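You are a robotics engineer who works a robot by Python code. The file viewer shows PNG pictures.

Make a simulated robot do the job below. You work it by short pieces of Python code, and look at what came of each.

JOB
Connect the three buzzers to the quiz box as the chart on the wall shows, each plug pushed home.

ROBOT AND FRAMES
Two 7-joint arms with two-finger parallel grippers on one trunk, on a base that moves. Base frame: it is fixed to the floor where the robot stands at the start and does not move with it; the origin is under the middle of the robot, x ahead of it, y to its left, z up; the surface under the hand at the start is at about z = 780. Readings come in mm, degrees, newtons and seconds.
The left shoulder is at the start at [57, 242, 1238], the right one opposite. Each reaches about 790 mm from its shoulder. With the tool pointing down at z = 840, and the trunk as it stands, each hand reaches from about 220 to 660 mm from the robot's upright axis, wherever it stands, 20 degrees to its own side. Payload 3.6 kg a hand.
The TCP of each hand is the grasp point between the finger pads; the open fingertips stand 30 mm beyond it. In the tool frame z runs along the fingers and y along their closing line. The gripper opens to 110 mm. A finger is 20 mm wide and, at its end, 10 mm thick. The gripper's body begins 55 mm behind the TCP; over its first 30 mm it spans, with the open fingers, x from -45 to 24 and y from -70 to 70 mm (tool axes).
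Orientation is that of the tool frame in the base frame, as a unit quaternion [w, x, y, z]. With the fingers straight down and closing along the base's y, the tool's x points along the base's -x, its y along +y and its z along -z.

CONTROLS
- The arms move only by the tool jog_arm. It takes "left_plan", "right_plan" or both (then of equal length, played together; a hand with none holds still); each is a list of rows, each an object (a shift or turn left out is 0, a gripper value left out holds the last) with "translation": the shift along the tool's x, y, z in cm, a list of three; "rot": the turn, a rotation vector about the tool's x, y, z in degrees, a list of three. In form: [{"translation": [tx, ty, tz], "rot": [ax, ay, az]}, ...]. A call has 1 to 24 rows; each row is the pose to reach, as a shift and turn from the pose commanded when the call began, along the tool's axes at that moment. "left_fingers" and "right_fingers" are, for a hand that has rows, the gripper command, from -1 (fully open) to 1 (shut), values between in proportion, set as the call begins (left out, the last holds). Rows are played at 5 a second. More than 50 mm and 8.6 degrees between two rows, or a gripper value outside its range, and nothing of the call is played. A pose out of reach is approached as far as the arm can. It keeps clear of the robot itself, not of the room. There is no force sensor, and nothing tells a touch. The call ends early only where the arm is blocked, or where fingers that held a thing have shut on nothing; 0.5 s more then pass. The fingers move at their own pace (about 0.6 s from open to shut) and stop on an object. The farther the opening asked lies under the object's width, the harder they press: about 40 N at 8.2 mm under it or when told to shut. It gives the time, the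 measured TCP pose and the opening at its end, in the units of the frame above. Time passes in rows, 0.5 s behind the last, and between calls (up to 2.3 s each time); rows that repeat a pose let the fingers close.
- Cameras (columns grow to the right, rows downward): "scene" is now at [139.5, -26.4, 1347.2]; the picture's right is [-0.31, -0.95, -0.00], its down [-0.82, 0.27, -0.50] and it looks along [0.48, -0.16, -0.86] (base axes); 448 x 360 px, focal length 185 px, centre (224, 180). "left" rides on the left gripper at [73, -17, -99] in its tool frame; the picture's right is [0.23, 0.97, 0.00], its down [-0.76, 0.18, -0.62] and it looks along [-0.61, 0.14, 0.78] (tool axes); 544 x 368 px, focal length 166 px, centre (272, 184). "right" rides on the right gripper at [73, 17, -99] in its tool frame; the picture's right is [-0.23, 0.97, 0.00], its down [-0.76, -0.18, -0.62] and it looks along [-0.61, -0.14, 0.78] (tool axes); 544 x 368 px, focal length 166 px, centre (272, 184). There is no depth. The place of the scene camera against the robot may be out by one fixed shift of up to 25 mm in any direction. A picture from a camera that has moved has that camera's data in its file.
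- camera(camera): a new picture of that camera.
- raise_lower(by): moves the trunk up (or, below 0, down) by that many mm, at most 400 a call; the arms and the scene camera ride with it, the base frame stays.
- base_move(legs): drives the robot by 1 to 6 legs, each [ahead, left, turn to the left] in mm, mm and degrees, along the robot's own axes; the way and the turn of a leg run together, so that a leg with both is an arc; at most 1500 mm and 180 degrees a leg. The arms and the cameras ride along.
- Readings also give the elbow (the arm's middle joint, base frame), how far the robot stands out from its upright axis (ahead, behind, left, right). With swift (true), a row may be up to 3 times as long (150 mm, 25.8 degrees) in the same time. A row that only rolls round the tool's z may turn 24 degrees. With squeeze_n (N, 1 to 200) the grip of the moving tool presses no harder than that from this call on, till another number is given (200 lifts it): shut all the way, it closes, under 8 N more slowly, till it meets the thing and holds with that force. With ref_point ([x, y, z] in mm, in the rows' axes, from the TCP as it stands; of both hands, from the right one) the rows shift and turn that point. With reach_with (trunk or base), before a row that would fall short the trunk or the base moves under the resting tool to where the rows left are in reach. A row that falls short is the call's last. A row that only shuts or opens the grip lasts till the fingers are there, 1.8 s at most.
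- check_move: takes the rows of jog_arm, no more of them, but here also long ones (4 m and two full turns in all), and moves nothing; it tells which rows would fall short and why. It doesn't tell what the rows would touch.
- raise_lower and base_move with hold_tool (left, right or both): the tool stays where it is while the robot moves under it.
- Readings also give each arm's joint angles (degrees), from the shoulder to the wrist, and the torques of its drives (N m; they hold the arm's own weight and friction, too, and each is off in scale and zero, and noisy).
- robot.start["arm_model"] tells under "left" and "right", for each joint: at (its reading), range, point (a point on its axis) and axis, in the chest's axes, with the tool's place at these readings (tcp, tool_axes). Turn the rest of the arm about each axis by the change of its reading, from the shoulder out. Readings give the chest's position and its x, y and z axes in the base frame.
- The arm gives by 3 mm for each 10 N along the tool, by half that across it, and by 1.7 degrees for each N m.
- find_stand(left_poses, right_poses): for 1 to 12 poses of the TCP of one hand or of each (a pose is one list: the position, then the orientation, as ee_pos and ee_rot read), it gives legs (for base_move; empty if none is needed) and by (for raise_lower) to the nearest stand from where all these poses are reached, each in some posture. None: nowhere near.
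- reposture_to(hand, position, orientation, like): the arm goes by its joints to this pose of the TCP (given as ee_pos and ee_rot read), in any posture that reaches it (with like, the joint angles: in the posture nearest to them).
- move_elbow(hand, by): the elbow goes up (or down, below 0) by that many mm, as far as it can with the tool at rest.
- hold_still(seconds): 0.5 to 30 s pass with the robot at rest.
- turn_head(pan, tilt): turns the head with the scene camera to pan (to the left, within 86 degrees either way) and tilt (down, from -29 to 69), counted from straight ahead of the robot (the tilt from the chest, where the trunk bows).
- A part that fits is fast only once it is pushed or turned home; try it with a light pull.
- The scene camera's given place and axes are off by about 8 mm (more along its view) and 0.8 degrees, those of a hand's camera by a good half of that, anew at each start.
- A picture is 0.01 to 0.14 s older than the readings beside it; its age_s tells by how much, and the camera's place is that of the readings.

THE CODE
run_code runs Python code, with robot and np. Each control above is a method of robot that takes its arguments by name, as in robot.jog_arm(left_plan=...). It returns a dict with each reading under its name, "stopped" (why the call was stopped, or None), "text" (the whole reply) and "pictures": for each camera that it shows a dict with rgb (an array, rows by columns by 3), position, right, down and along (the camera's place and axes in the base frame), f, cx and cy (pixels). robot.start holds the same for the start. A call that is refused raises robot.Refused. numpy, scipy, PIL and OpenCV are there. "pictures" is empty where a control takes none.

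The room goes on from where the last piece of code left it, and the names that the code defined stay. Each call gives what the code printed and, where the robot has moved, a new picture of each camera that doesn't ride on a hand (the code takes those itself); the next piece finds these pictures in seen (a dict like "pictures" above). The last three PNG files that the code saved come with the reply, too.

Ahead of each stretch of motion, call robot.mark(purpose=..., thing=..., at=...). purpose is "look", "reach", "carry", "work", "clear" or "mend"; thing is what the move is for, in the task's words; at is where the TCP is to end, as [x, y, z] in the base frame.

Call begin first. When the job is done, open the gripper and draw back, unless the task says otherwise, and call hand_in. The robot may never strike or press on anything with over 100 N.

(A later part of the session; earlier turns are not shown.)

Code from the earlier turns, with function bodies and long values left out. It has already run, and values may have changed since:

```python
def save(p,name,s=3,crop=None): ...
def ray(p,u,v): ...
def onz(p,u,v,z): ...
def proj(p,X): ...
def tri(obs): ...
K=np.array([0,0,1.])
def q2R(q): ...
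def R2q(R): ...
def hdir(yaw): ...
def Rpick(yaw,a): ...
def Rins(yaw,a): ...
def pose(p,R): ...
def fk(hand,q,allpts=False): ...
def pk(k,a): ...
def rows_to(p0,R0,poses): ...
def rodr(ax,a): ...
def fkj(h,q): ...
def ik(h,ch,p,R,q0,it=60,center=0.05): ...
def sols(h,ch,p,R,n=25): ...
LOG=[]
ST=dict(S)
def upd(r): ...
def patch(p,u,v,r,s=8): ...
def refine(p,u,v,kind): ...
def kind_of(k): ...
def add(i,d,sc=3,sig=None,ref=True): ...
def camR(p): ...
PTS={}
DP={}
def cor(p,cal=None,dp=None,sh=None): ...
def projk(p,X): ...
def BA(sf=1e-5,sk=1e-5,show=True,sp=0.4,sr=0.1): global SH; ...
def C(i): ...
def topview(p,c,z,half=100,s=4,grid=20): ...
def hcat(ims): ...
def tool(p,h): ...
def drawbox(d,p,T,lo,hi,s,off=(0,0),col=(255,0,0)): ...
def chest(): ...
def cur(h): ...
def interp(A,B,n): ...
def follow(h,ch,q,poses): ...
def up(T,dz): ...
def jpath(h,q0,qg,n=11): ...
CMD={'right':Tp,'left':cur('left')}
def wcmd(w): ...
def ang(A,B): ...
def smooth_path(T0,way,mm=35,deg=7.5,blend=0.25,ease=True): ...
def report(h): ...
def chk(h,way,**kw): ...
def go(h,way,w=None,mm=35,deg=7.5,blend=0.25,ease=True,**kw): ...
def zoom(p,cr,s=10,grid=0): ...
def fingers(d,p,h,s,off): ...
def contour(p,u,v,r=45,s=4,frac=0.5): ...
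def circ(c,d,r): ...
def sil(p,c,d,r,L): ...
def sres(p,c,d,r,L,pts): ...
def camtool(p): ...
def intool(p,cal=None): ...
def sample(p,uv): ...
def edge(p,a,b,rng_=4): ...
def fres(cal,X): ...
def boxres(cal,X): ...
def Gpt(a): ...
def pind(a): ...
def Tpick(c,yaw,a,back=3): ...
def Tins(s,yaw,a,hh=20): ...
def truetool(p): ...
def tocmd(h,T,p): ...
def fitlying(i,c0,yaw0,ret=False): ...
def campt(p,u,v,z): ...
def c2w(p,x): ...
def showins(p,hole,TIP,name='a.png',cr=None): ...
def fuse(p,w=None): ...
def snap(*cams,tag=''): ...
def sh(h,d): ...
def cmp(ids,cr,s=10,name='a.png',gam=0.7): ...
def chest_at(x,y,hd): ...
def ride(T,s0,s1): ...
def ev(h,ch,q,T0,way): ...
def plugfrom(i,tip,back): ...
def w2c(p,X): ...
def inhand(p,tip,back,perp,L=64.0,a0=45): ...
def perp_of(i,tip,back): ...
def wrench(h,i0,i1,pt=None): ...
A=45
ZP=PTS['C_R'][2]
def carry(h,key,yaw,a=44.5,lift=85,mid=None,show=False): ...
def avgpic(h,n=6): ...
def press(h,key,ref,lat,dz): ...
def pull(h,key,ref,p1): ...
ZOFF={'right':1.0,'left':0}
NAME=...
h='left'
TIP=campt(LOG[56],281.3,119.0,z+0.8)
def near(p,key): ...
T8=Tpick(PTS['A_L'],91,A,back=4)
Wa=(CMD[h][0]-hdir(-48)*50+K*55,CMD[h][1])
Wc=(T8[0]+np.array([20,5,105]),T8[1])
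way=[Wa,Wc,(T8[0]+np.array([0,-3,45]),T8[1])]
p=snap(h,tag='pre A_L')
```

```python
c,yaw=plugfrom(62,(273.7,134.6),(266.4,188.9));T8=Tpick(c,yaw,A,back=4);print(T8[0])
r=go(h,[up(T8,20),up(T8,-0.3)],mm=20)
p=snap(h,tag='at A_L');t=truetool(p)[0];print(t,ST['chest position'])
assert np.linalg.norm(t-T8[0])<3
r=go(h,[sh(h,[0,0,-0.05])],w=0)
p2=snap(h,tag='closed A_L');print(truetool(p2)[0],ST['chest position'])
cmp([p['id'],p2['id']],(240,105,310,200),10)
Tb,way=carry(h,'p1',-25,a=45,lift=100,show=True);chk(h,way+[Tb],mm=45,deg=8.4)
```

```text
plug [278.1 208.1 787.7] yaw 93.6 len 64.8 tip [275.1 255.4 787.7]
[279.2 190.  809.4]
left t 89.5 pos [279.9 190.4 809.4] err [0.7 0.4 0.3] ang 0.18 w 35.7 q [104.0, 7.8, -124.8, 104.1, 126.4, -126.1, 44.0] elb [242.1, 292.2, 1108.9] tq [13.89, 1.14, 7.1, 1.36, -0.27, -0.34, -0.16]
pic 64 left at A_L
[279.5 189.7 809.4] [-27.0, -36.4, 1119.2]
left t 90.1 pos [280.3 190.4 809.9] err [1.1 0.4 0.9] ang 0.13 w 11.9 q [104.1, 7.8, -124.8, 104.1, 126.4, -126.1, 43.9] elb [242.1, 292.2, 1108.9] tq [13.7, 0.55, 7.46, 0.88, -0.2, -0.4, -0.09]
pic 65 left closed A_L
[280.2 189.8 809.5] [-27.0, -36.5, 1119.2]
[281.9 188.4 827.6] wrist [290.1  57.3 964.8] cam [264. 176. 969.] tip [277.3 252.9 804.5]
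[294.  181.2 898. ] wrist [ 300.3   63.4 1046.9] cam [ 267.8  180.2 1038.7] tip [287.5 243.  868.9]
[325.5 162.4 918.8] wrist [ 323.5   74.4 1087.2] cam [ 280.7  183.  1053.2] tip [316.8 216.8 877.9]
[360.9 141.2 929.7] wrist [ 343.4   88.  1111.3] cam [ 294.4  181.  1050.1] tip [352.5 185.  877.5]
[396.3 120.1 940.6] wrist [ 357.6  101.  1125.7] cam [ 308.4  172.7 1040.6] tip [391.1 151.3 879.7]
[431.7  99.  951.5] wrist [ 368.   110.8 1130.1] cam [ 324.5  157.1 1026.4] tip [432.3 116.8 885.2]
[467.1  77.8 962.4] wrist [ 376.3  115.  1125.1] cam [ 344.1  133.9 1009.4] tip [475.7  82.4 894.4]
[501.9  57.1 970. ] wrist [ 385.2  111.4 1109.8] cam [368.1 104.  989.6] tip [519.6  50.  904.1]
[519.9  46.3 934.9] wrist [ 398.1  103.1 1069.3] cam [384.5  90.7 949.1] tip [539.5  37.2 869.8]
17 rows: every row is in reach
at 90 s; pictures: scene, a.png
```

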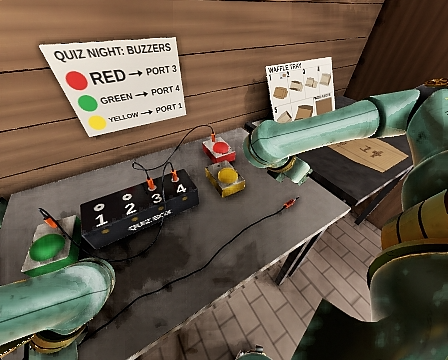

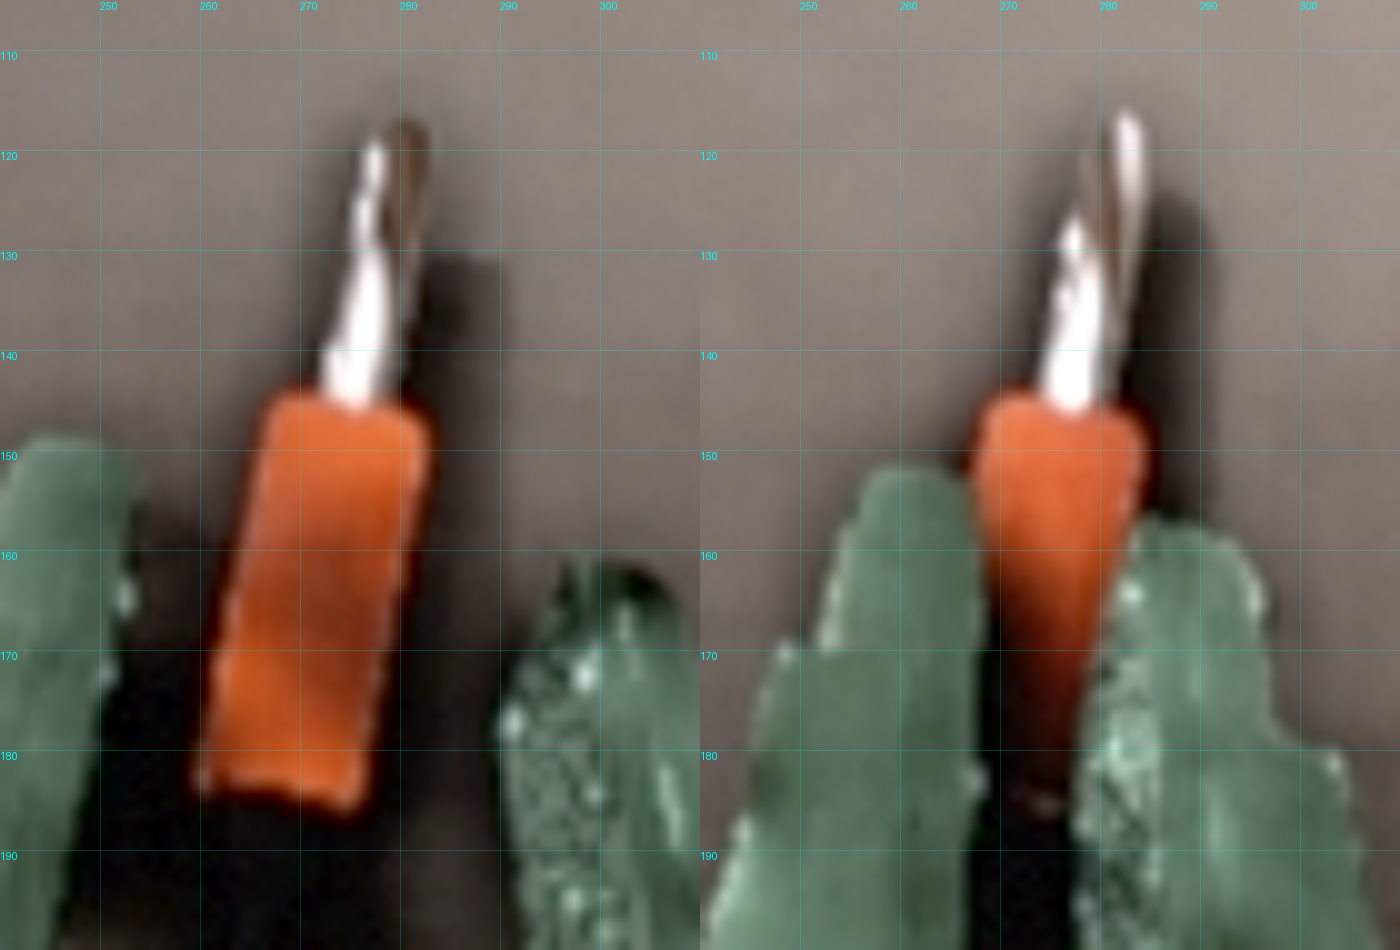

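```python
robot.mark(purpose='carry',thing="yellow buzzer's plug to port 1",at=[float(v) for v in Tb[0]])
way[-1]=up(Tb,46)
r=go(h,way,mm=38,deg=8)
p=snap(h,tag='hover p1');print(ST['chest position'],truetool(p)[0]-CMD[h][0],proj(cor(p),PTS['p1']))
cmp([65,p['id']],(245,80,315,205),8);save(p,'left.png',2)
```

```text
left t 94.0 pos [518.5  45.1 935.5] err [-1.4 -1.2 -0.4] ang 0.18 w 11.9 q [90.3, 17.0, -82.2, 88.4, 69.2, -66.7, 58.4] elb [216.7, 331.6, 1058.3] tq [16.0, 0.42, 9.32, 2.05, -0.48, 0.48, -0.07]
pic 66 left hover p1
[-26.8, -36.7, 1122.4] [-1.1 -1.  -0.3] [284.8 103.2]
at 94 s; pictures: scene, a.png, left.png
```

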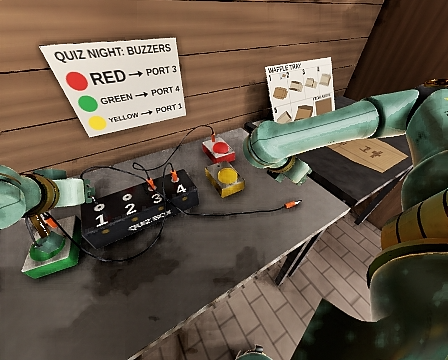

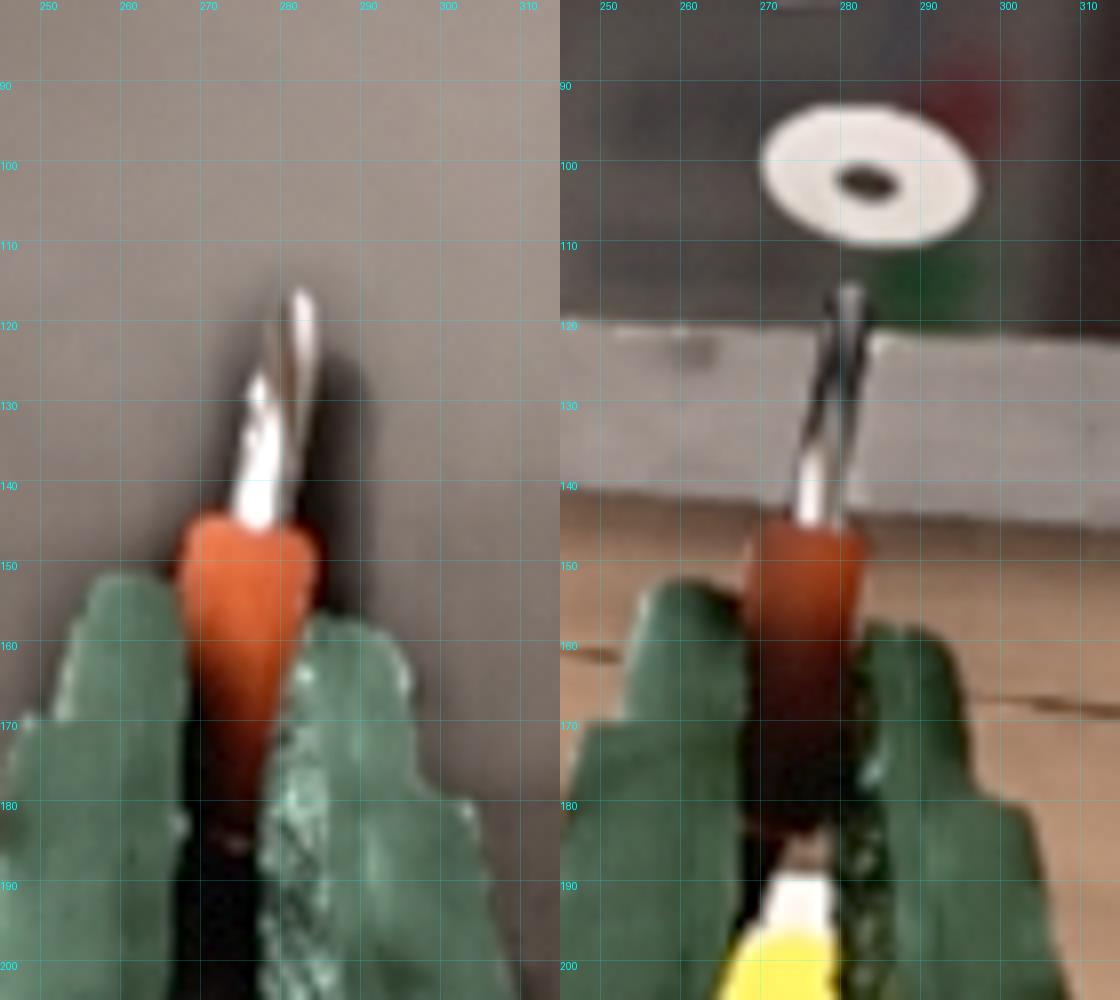

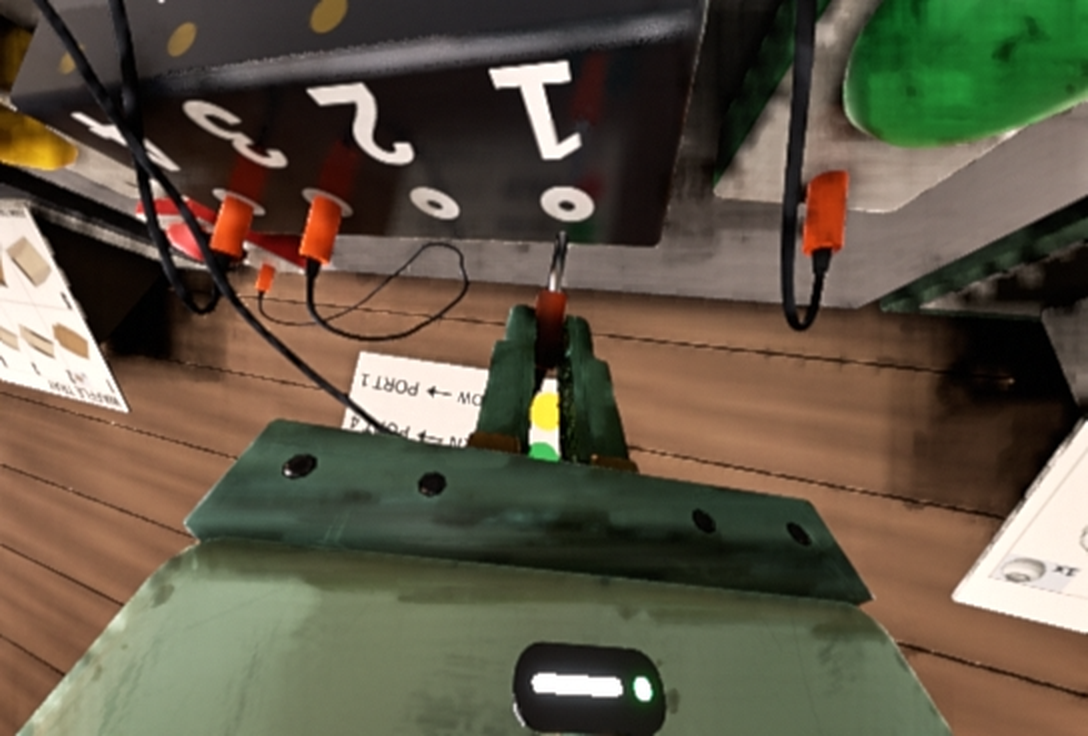

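```python
add(66,dict(p1=(566.8,205.6),p2=(435,204),l2=(329,14),l3=(182,38)),sc=2)
BA(sp=0.5,show=['p1']);print(DP[66])
z=w2c(LOG[64],onz(C(64),280.3,116.6,ZP))[2];print(z)
pe=perp_of(64,(280.3,116.6),(268.0,185.0));inhand(LOG[66],(281.4,115.4),185.2,pe)
pa=avgpic('left');DP[pa['id']]=DP[66]
def mirror_view(p,tip,z,zs):
    q=dict(p);a_=np.asarray(p['rgb']).astype(float);q['rgb']=np.clip(a_*2.6,0,255);u=int(tip[0])+(8 if p['cam']=='left' else -6);cr=(u-20,35,u+20,125);im,dr=zoom(q,cr,11,10)
    tw=c2w(p,campt(p,*tip,z))
    for hgt,col in((0,(255,255,0)),(30,(0,255,0))):
        X=tw+K*hgt;X[2]=2*zs-X[2];a=(proj(cor(p),X)-cr[:2])*11;dr.ellipse([a[0]-3,a[1]-3,a[0]+3,a[1]+3],fill=col)
    s=np.arange(10,50,1.);X=tw+K*s[:,None];X[:,2]=2*zs-X[:,2];uv=proj(cor(p),X);pr=np.mean([sample(p,uv+[o,0]) for o in(-2,-1,0,1,2)],0);g=pr[:,0]-pr[:,2]
    lo,hi=np.median(g[5:12]),np.median(g[-10:]);print('mirror body edge at',s[8:][np.argmax(g[8:]>(lo+hi)/2)],g.round())
    return im
hcat([mirror_view(LOG[30],(262.6,111.6),153,PTS['p1'][2]),mirror_view(LOG[43],(262.4,112.2),153.8,PTS['p1'][2]),mirror_view(pa,(281.4,115.4),z,PTS['p1'][2])]).save('a.png')
```

```text
norefine 66 l2 None
cost 151 dof 309
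scene [-13.62   7.38   9.09  -1.25   0.48  -0.01] [ 0. -0.] +- [3.62 3.61 4.47 0.12 0.11 0.08]
left [-0.3  -4.74  0.73 -0.13 -0.26 -0.56] [-0. -0.] +- [0.35 0.44 0.36 0.1  0.06 0.06]
right [ 1.59 -0.02  0.33 -0.4   0.43 -0.05] [0. 0.] +- [0.29 0.38 0.33 0.08 0.06 0.05]
sh [0.24 4.57 3.52] dp rms [0.23 0.28 0.25 0.05 0.04 0.03]
p1 [539.48  37.14 854.81] [0.28 0.25 0.32]
  res 2 C_L [-1.53  0.16]
  res 52 A_L [ 0.32 -2.17]
[ 0.8 -0.1  0.4 -0.   0.1  0. ]
152.46568697360576
len 64.1 g [-4.3 -0.9 26.3]
in hand [-4.3 26.3 41.8 -0.2] tip cam [  8.5 -61.8 149.9] res [ 0.1  0.  -0.  -0.  -0.2]
pic 67 left avg
mirror body edge at 33.0 [ 2.  3.  3.  3.  3.  3.  4.  4.  5.  5.  5.  6.  6.  6.  7.  9. 11. 12.
 12. 12. 13. 15. 18. 22. 25. 29. 31. 33. 34. 35. 35. 35. 35. 35. 36. 36.
 35. 35. 35. 35.]
mirror body edge at 34.0 [ 2.  1.  2.  2.  2.  2.  1.  1.  1.  2.  4.  5.  6.  7.  7.  6.  6.  5.
  5.  5.  7.  9. 11. 15. 21. 25. 28. 29. 30. 31. 32. 32. 32. 32. 32. 31.
 31. 32. 32. 32.]
mirror body edge at 34.0 [ 0. -0.  0.  1.  3.  5.  7.  7.  7.  8.  9.  8.  7.  8.  6.  3.  1.  1.
  1.  3.  5.  9. 13. 18. 22. 26. 28. 30. 31. 32. 33. 34. 34. 34. 34. 34.
 34. 34. 33. 33.]
at 94 s; pictures: a.png
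```

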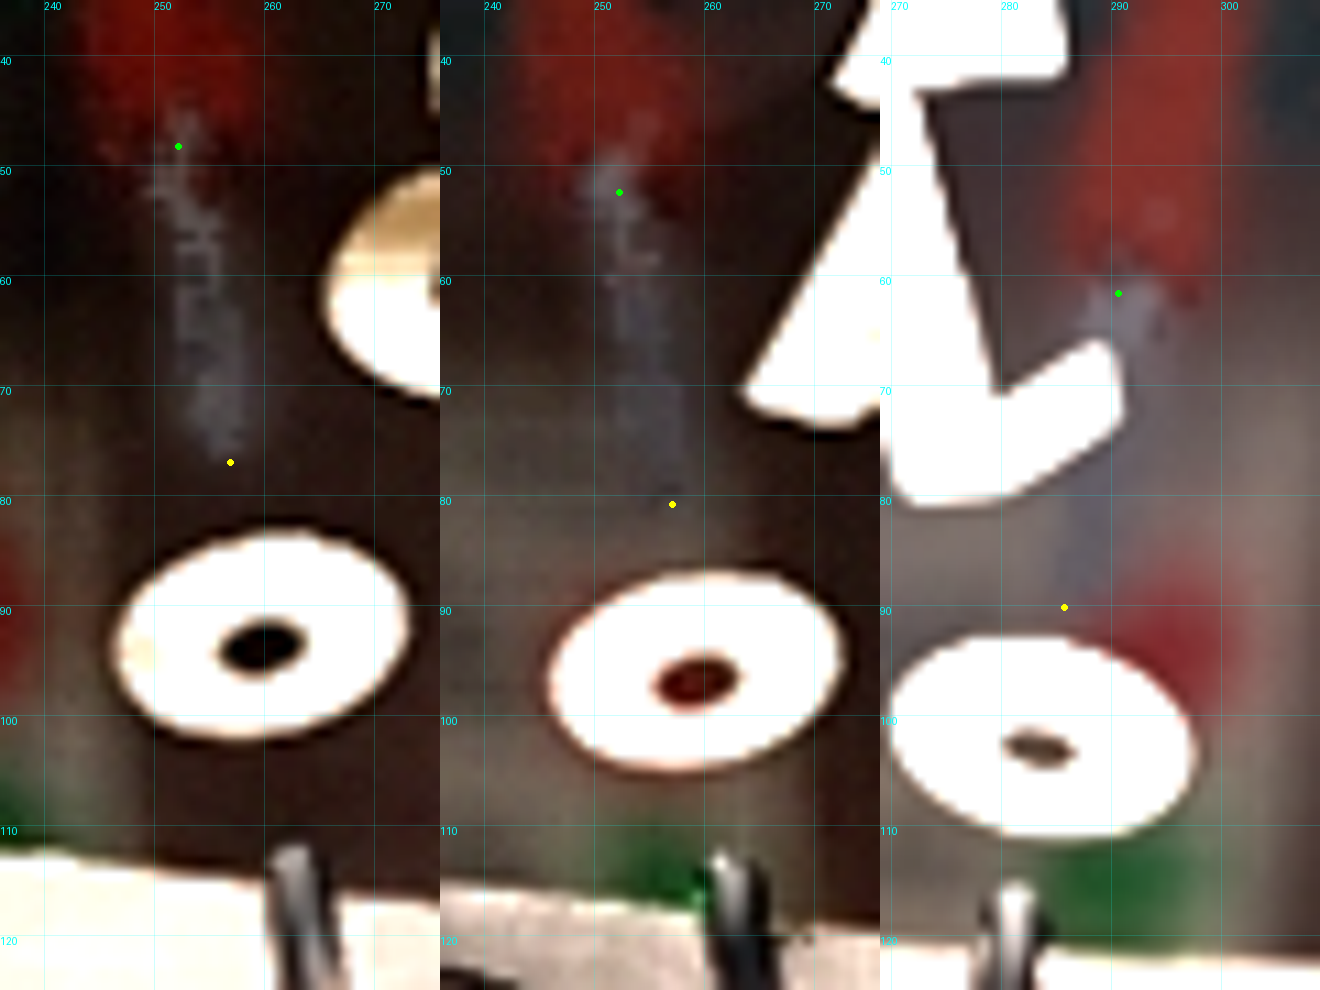

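```python
TIP=campt(LOG[66],281.4,115.4,152.3);d=PTS['p1']-c2w(LOG[66],TIP);print(d)
assert np.linalg.norm(d[:2])<4
robot.mark(purpose='work',thing=NAME['p1'],at=[float(v) for v in CMD[h][0]+d-K*30])
r=go(h,[sh(h,d+K*4.5)],mm=8,blend=0,ease=False)
p=snap(h,tag='near p1');print(c2w(p,TIP)-PTS['p1'],truetool(p)[0]-CMD[h][0]);d=near(p,'p1')
```

```text
[  0.7  -0.4 -12.9]
left t 94.8 pos [521.3  46.2 928.3] err [0.7 0.2 0.7] ang 0.18 w 11.9 q [89.5, 16.9, -82.4, 87.8, 68.2, -65.9, 58.0] elb [218.6, 330.4, 1051.5] tq [16.23, -0.52, 9.63, 2.12, -0.55, 0.64, 0.01]
pic 68 left near p1
[1.6 0.1 5.8] [1.1 0.  0.8]
hole px (np.float64(282.11535509153794), np.float64(110.91213131445778)) plane est [ 2.2 -0.8 -5.8]
cost 159 dof 311
BA est [-0.6  0.1 -4.3]
at 95 s; pictures: scene, a.png
```

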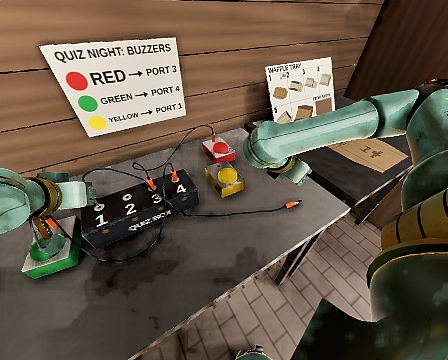

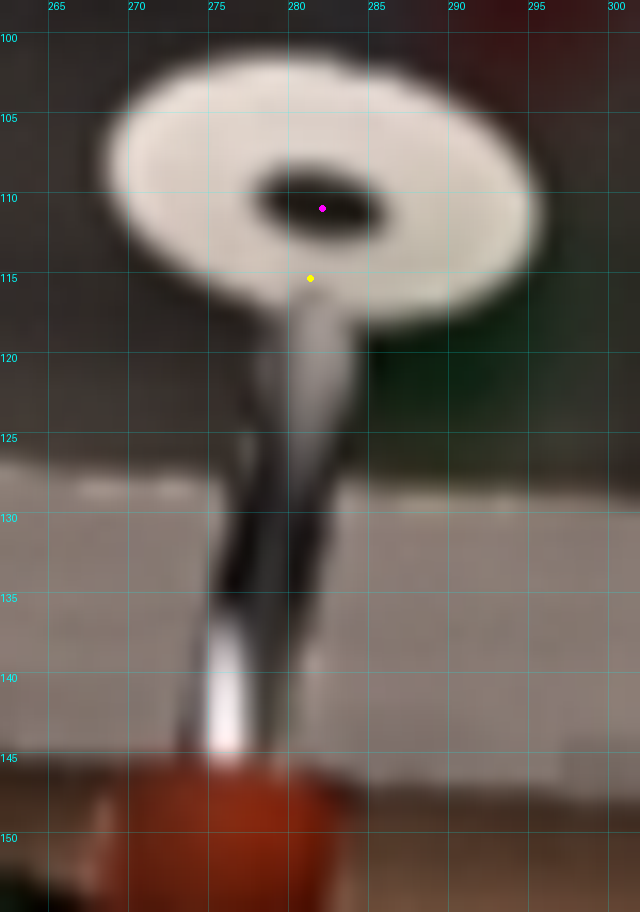

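```python
r=go(h,[sh(h,[-.2,.1,-11])],mm=6,blend=0,ease=False)
p=snap(h,tag='start in p1');e=c2w(p,TIP)-PTS['p1'];print(ST['chest position'],e);wrench(h,68,p['id'])
showins(p,PTS['p1'],TIP,'b.png')
if e[2]<-4:
    ZOFF['left']=0.2
    press('left','p1',68,-hdir(-25)*1.0,31)
```

```text
left t 95.8 pos [519.   46.8 916.9] err [-1.4  0.7  0.3] ang 0.14 w 11.9 q [88.3, 16.9, -82.7, 87.7, 67.1, -65.1, 57.8] elb [219.1, 328.1, 1046.1] tq [16.86, 0.32, 9.53, 1.36, -0.74, 0.19, -0.08]
pic 69 left start in p1
[-26.8, -36.8, 1122.4] [-0.8  0.2 -6.2]
plug F [-1.04 -1.29 -0.16] res [ 0.23 -0.13 -0.25 -0.07  0.11 -0.21 -0.07]
cam F [-1.64 -1.66 -0.13] res [ 0.18 -0.12 -0.23 -0.11  0.12 -0.24  0.12]
body F [-1.55 -1.39 -0.14] res [ 0.24 -0.11 -0.29 -0.04  0.05 -0.28 -0.04]
left t 97.0 pos [518.9  46.8 892.3] err [-0.6  0.3  6.7] ang 0.67 w 11.9 q [85.1, 16.9, -83.2, 86.8, 62.5, -61.9, 57.3] elb [216.2, 330.2, 1031.2] tq [10.63, 0.85, 5.14, 0.59, -0.15, -0.57, -0.18]
pic 70 left home p1
[-29.5, -37.4, 1121.0] [ -1.    0.5 -30. ]
plug F [-0.38 -0.77 10.44] res [ 0.   -0.09 -0.06  0.1  -0.33 -0.29 -0.18]
cam F [ 1.89 -2.08 13.  ] res [ 0.08 -0.28 -0.05 -0.41  0.54 -0.74  0.11]
body F [ 0.24 -1.29 11.77] res [ 0.13 -0.18 -0.14 -0.04 -0.03 -0.61 -0.16]
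left t 97.7 pos [518.4  47.3 892.1] err [-1.1  0.8 -2.7] ang 0.22 w 11.9 q [85.6, 16.8, -83.2, 86.7, 63.9, -62.7, 57.1] elb [214.4, 326.1, 1031.4] tq [18.65, 0.46, 10.91, 0.96, -1.09, 0.32, -0.19]
pic 71 left pull p1
[-25.8, -37.1, 1120.6] [ -1.5   0.3 -30.7]
plug F [-3.41 -1.27 -2.27] res [ 0.23 -0.14 -0.2  -0.13  0.26 -0.24 -0.17]
cam F [-4.85 -1.57 -2.79] res [ 0.12 -0.09 -0.16 -0.08  0.09 -0.17  0.07]
body F [-4.46 -1.33 -2.63] res [ 0.2  -0.1  -0.24 -0.04  0.07 -0.26 -0.13]
at 98 s; pictures: scene, b.png, a.png
```

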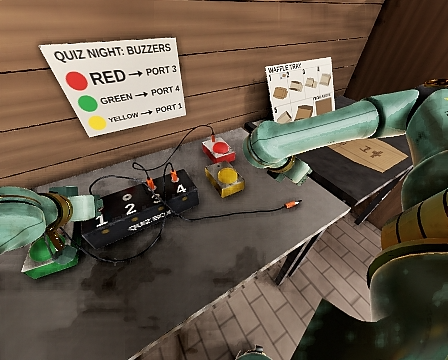

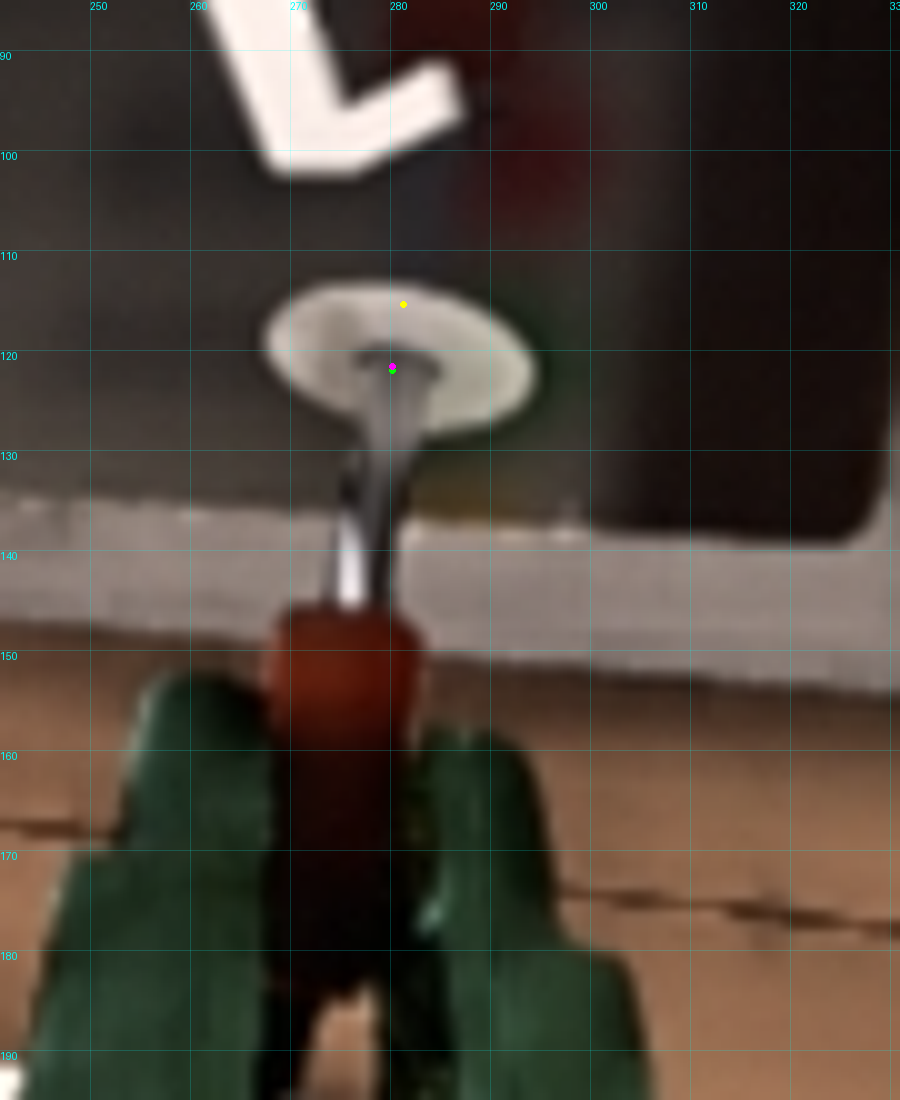

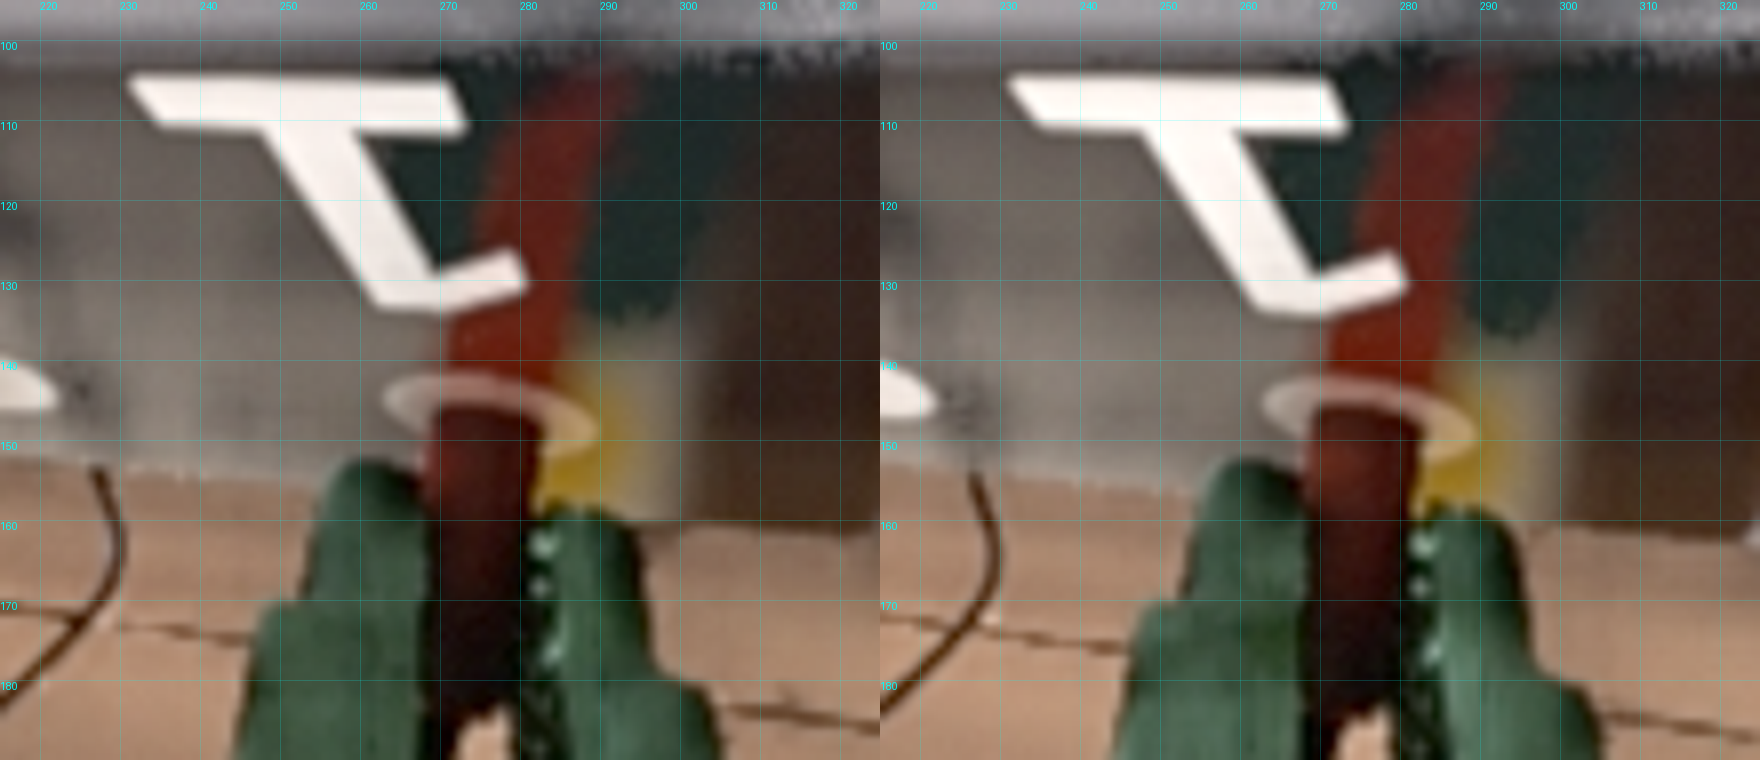

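```python
Tl=(CMD[h][0]-hdir(-25)*150+K*105+np.array([0,30,0]),CMD[h][1])
robot.mark(purpose='clear',thing="plug in port 1",at=[float(v) for v in Tl[0]])
r=go(h,[sh(h,[-0.7,0.3,-2.5])],w=36)
r=go(h,[(CMD[h][0]-hdir(-25)*50+K*50,CMD[h][1]),Tl],mm=40)
ps=snap('left','right','scene',tag='p1 done');save(ps[0],'left.png',2);save(ps[2],'scene.png',3);cmp([ps[1]['id']],(235,120,335,215),10)
h='right';report(h);print(truetool(ps[1])[0]-CMD[h][0])
```

```text
left t 98.3 pos [518.7  46.9 892.9] err [-0.1  0.1  0.6] ang 0.22 w 35.8 q [85.6, 16.9, -83.2, 86.6, 64.0, -62.7, 57.0] elb [217.8, 325.8, 1029.3] tq [16.04, -1.16, 8.95, 2.03, -0.5, 0.42, -0.04]
left t 100.2 pos [ 382.   140.6 1001. ] err [-1.6  0.7  1.2] ang 0.19 w 35.8 q [95.7, 45.2, -78.6, 126.7, 80.1, -77.9, 70.3] elb [129.6, 455.5, 1093.7] tq [12.22, 0.29, 8.88, 0.89, -0.44, 0.42, -0.1]
pic 72 left p1 done
pic 73 right p1 done
pic 74 scene p1 done
right t 100.2 pos [ 319.2 -444.6  914.5] err [-1.   0.4  0.1] ang 0.38 w 35.7 q [114.7, 82.7, -118.4, 135.1, 134.3, -164.6, 46.6] elb [171.9, -554.4, 1114.9] tq [6.86, -2.57, 5.56, 1.11, -0.19, -0.45, 0.09]
[-0.8  0.5  0.4]
at 100 s; pictures: scene, left.png, scene.png, a.png
```

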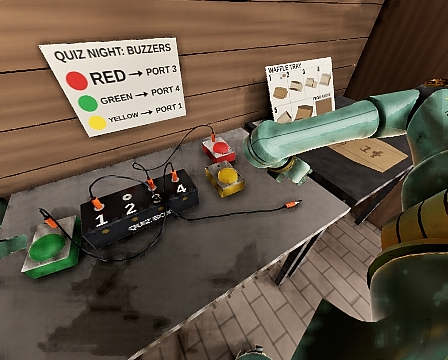

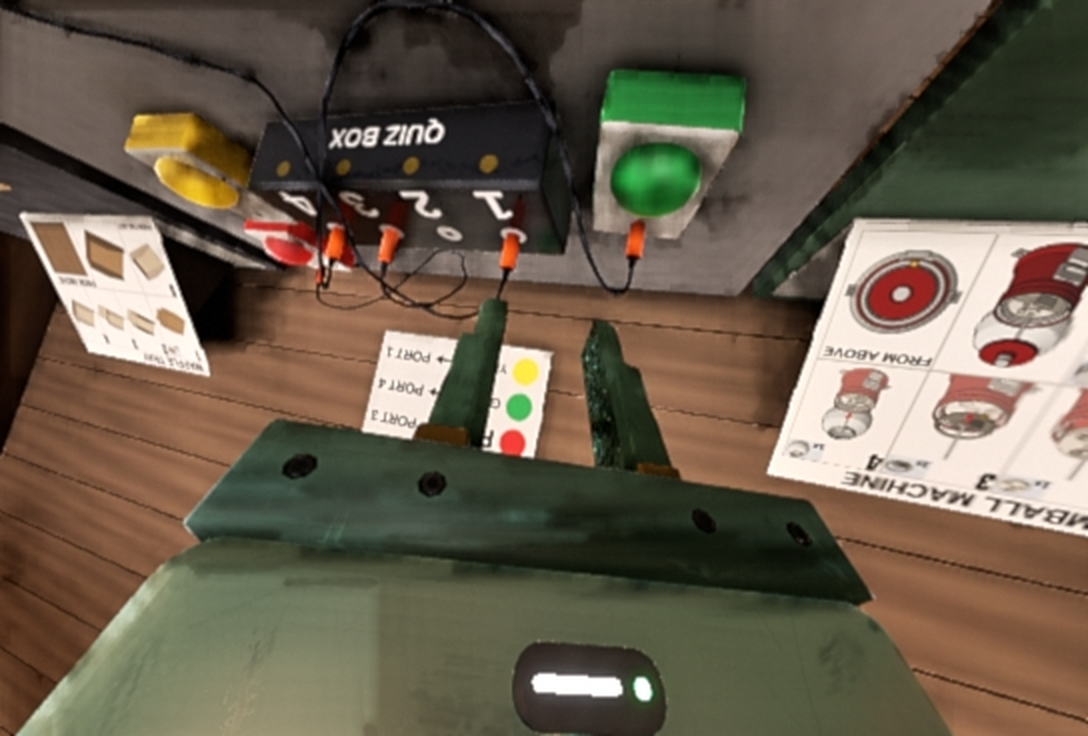

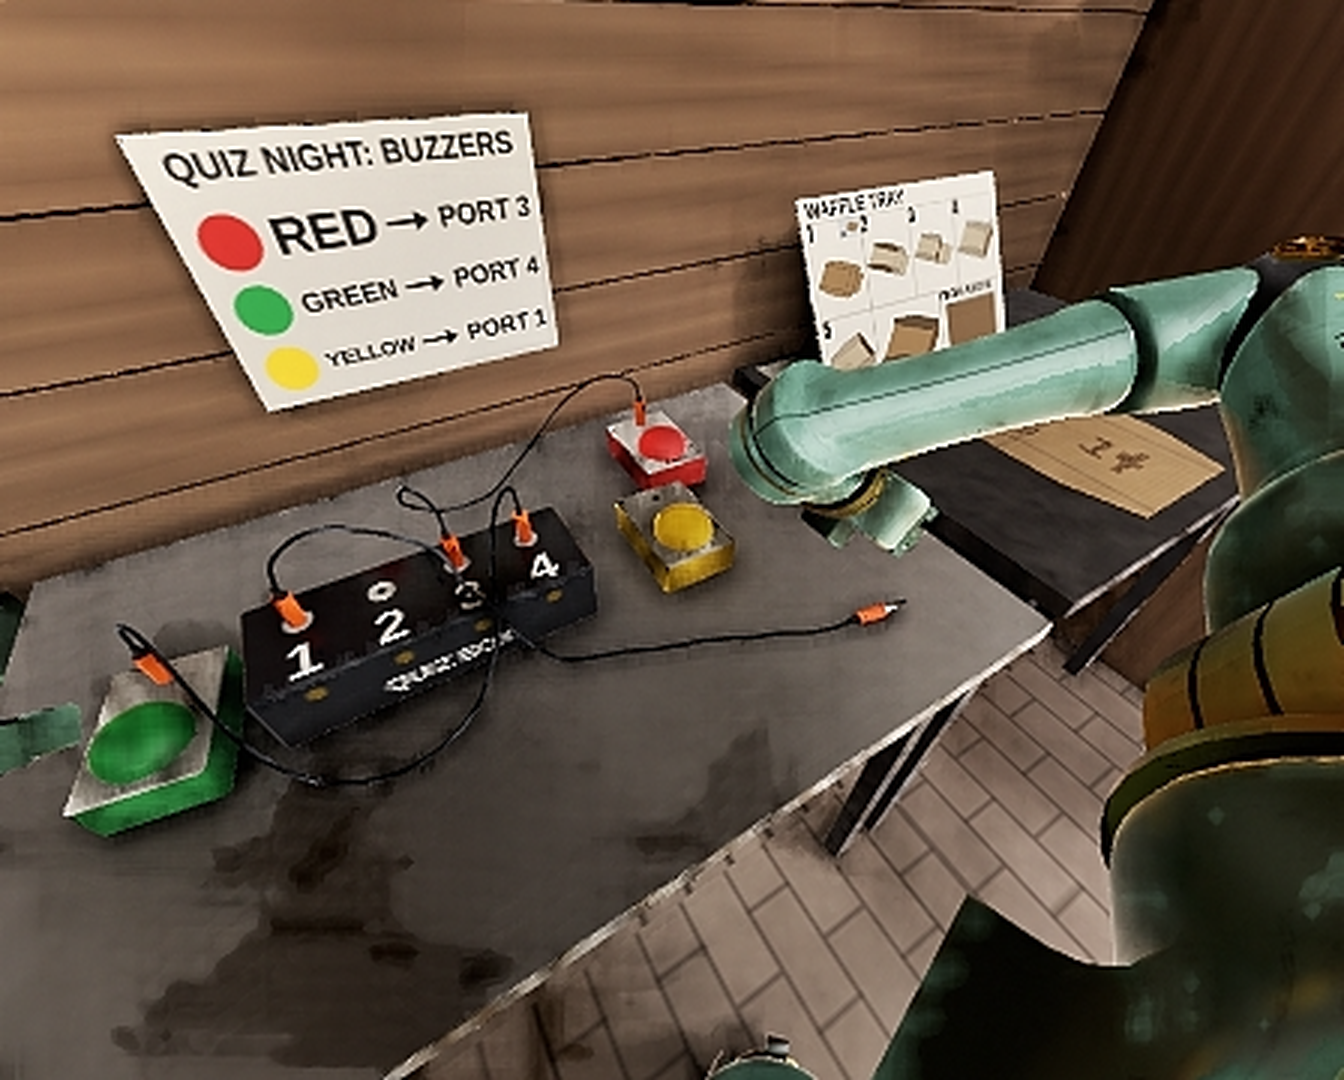

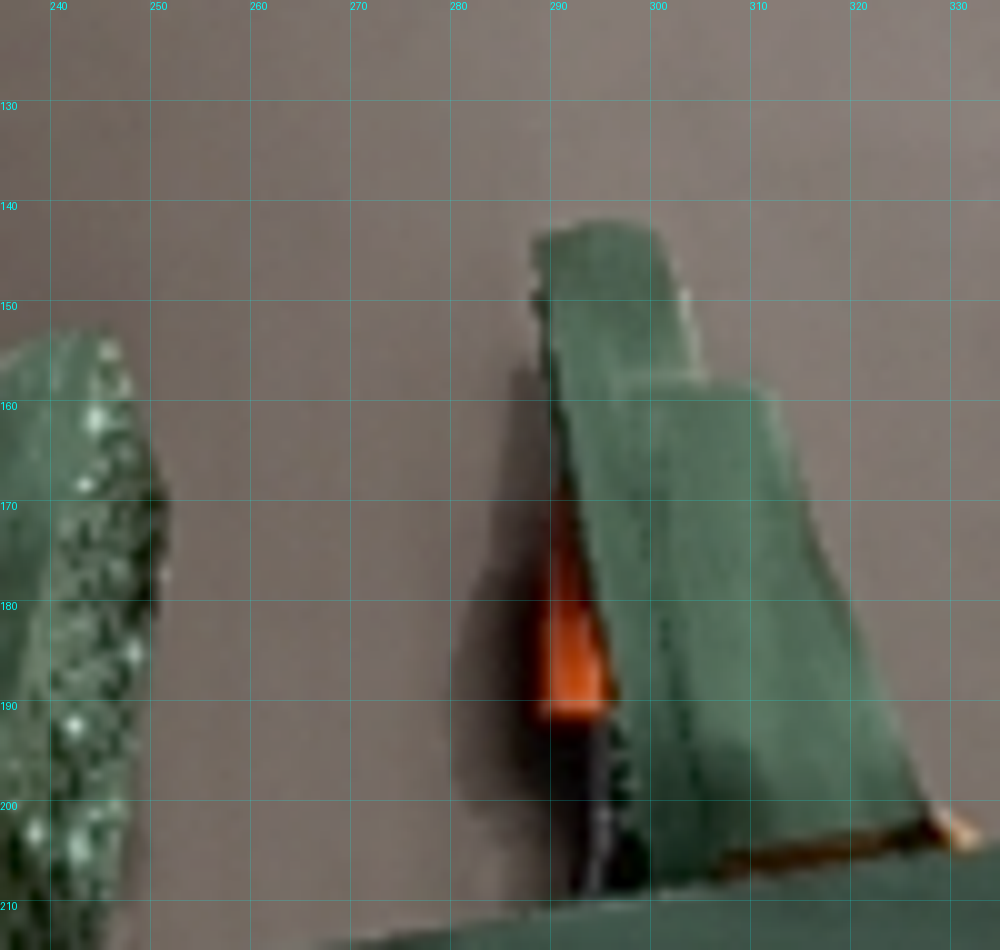

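```python
c,yaw=plugfrom(74,(906/3,601/3),(860/3,618/3));print(onz(C(73),294,192,ZP))
ch=chest();q=np.array(ST['right_joint angles'])
for yw in(yaw,yaw-4):
  for a in(45,42):
    T7=Tpick(c,yw,a,back=4);Tb=Tins(PTS['ys'],35,a,21)
    print(yw,a,ev(h,ch,q,CMD[h],[up(T7,40),T7]))
    print(robot.check_move(right_plan=rows_to(*CMD[h],smooth_path(CMD[h],[up(T7,40)])+[T7,(T7[0]+np.array([15,7,70]),interp(T7,Tb,8)[0][1]),up(Tb,85),Tb]))['text'])
```

```text
plug [ 303.2 -458.7  787.7] yaw -100.0 len 60.7 tip [ 295.4 -503.4  787.7]
[ 305.2 -437.6  787.7]
-99.98822220275481 45 (array([  90.5,   74.5, -113.4,  123.6,  109.5, -137.7,   40.9]), np.float64(5.864389045551569e-13), np.float64(6.574100467228476), np.float64(1082.415555276271), array([ 209.8, -532.7, 1082.4]))
every row is in reach
-99.98822220275481 42 (array([  88. ,   76.9, -109.3,  124.5,  107. , -134.6,   36.6]), np.float64(4.834909621984413e-13), np.float64(7.293375582170881), np.float64(1082.7509256631013), array([ 198.6, -539.5, 1082.8]))
every row is in reach
-103.98822220275481 45 (array([  92. ,   73.7, -114.3,  121.5,  112.5, -137.3,   42.8]), np.float64(6.557602508529027e-13), np.float64(6.663053192016605), np.float64(1084.093939616836), array([ 213.9, -530.4, 1084.1]))
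every row is in reach
-103.98822220275481 42 (array([  89.6,   76.2, -110.4,  122.5,  110.1, -134.5,   38.9]), np.float64(5.790468799117445e-13), np.float64(7.190624323582654), np.float64(1084.0570051292796), array([ 202.6, -537.3, 1084.1]))
every row is in reach
at 100 s; pictures: scene
```

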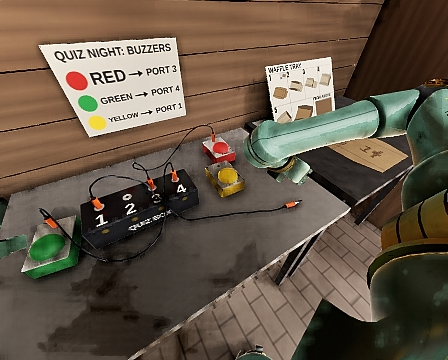

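```python
T7=Tpick((302,-455),-102,A,back=4)
robot.mark(purpose='reach',thing="other plug of the lead in port 1, for the yellow buzzer",at=[float(v) for v in T7[0]])
r=go(h,[up(T7,40)])
p=snap(h,tag='pre A_R');print(truetool(p)[0]-CMD[h][0]);cmp([p['id']],(215,95,335,205),9)
```

```text
right t 101.2 pos [ 304.7 -437.4  849.2] err [-1.1 -0.1 -0.2] ang 0.30 w 35.7 q [101.4, 76.2, -117.4, 127.2, 122.5, -147.0, 48.5] elb [202.4, -534.2, 1100.5] tq [7.64, 1.0, 5.74, 1.61, -0.15, -0.35, -0.02]
pic 75 right pre A_R
[-0.9  0.   0.4]
at 101 s; pictures: scene, a.png
```

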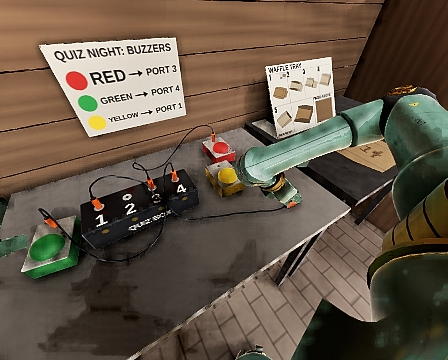

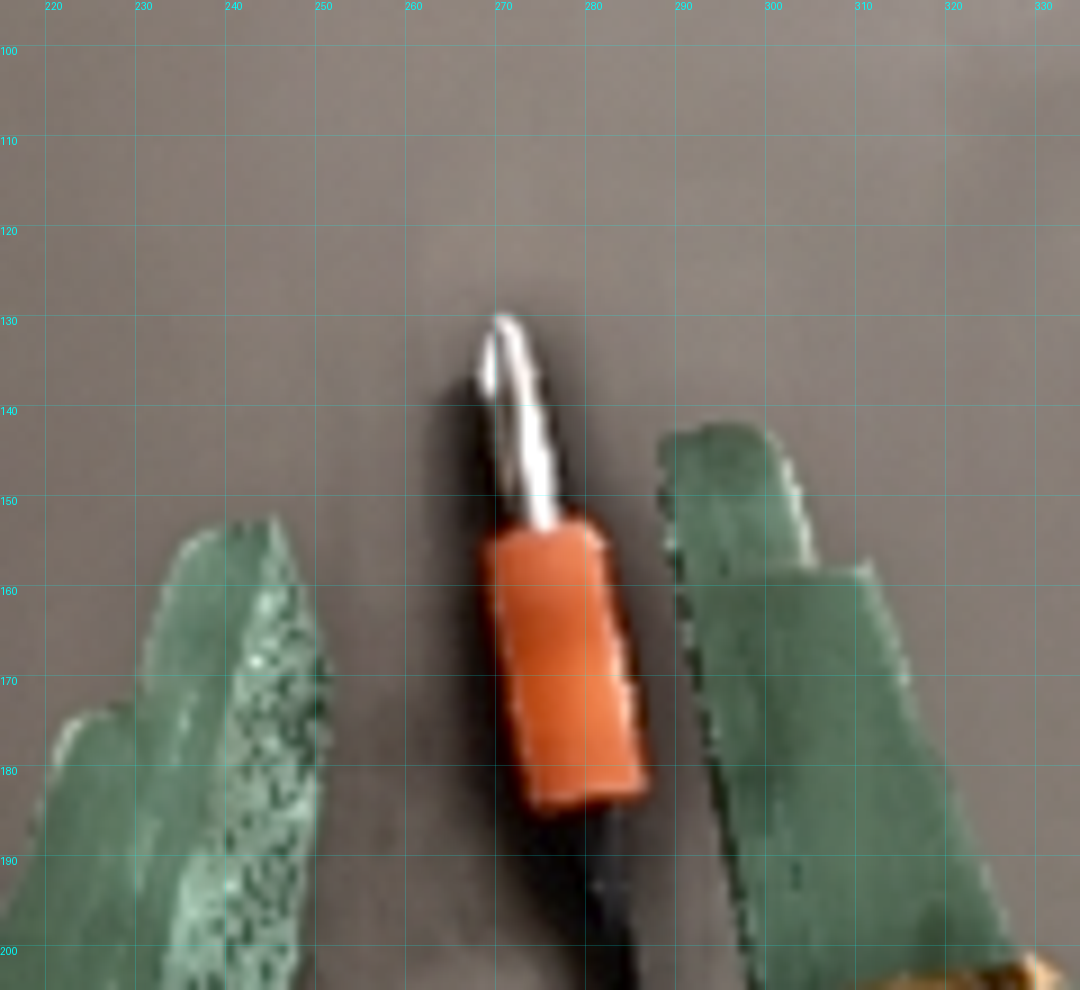

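```python
CMD[h]=(CMD[h][0]+np.array([-1.0,0,0.4]),CMD[h][1])
c,yaw=plugfrom(75,(270.6,129.9),(280.3,184.6));T7=Tpick(c,yaw,A,back=4);print(T7[0])
r=go(h,[up(T7,20),up(T7,-0.3)],mm=20)
p=snap(h,tag='at A_R');t=truetool(p)[0];print(t,ST['chest position'])
assert np.linalg.norm(t-T7[0])<3
r=go(h,[sh(h,[0,0,-0.05])],w=0)
p2=snap(h,tag='closed A_R');print(truetool(p2)[0],ST['chest position'])
cmp([p['id'],p2['id']],(235,100,305,195),10)
Tb,way=carry(h,'ys',38,a=45,lift=70,show=True);chk(h,way+[Tb],mm=45,deg=8.4)
```

```text
plug [ 299.7 -454.6  787.7] yaw -101.6 len 64.6 tip [ 290.1 -500.9  787.7]
[ 303.3 -436.8  809.4]
right t 102.3 pos [ 304.1 -436.7  807.7] err [ 0.8  0.1 -1.4] ang 0.32 w 35.7 q [92.9, 73.4, -115.9, 123.3, 111.5, -137.4, 43.2] elb [213.5, -530.0, 1086.6] tq [7.8, 2.31, 5.21, 1.32, -0.13, -0.34, -0.08]
pic 76 right at A_R
[ 304.1 -437.   809.1] [-27.9, -35.8, 1120.4]
right t 102.8 pos [ 303.8 -436.8  809.4] err [0.5 0.  0.4] ang 0.47 w 11.6 q [92.8, 73.5, -115.9, 123.4, 111.4, -137.4, 43.2] elb [214.1, -528.9, 1086.8] tq [7.88, 2.49, 4.74, 2.03, 0.02, -0.27, 0.01]
pic 77 right closed A_R
[ 303.4 -437.3  809.1] [-27.9, -35.8, 1120.4]
[ 306.7 -435.6  826.4] wrist [ 332.8 -308.1  964.8] cam [ 290.6 -422.1  967.9] tip [ 293.3 -498.6  802.7]
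[ 325.8 -428.6  880.2] wrist [ 345.8 -322.9 1036.7] cam [ 297.8 -433.4 1020.5] tip [ 311.4 -486.9  846.9]
[ 359.6 -416.3  892.9] wrist [ 365.4 -346.6 1069.5] cam [ 312.5 -446.4 1024.6] tip [ 345.8 -465.1  846.5]
[ 393.9 -403.8  904. ] wrist [ 380.2 -372.3 1090.9] cam [ 327.  -455.2 1019.6] tip [ 383.2 -440.6  847. ]
[ 428.3 -391.3  915.1] wrist [ 391.2 -397.1 1101.4] cam [ 342.6 -458.3 1008.2] tip [ 423.  -414.5  850.7]
[ 462.6 -378.8  926.3] wrist [ 399.8 -418.6 1101.1] cam [ 360.3 -454.5  991.9] tip [ 464.7 -387.8  858.2]
[ 497.  -366.3  937.4] wrist [ 407.9 -434.3 1090.8] cam [ 381.5 -443.3  972.5] tip [ 507.7 -361.5  869.7]
[ 526.1 -355.7  920.9] wrist [ 420.6 -438.1 1055.6] cam [ 404.3 -429.4  935.4] tip [ 543.1 -342.5  855.7]
16 rows: every row is in reach
at 103 s; pictures: scene, a.png
```

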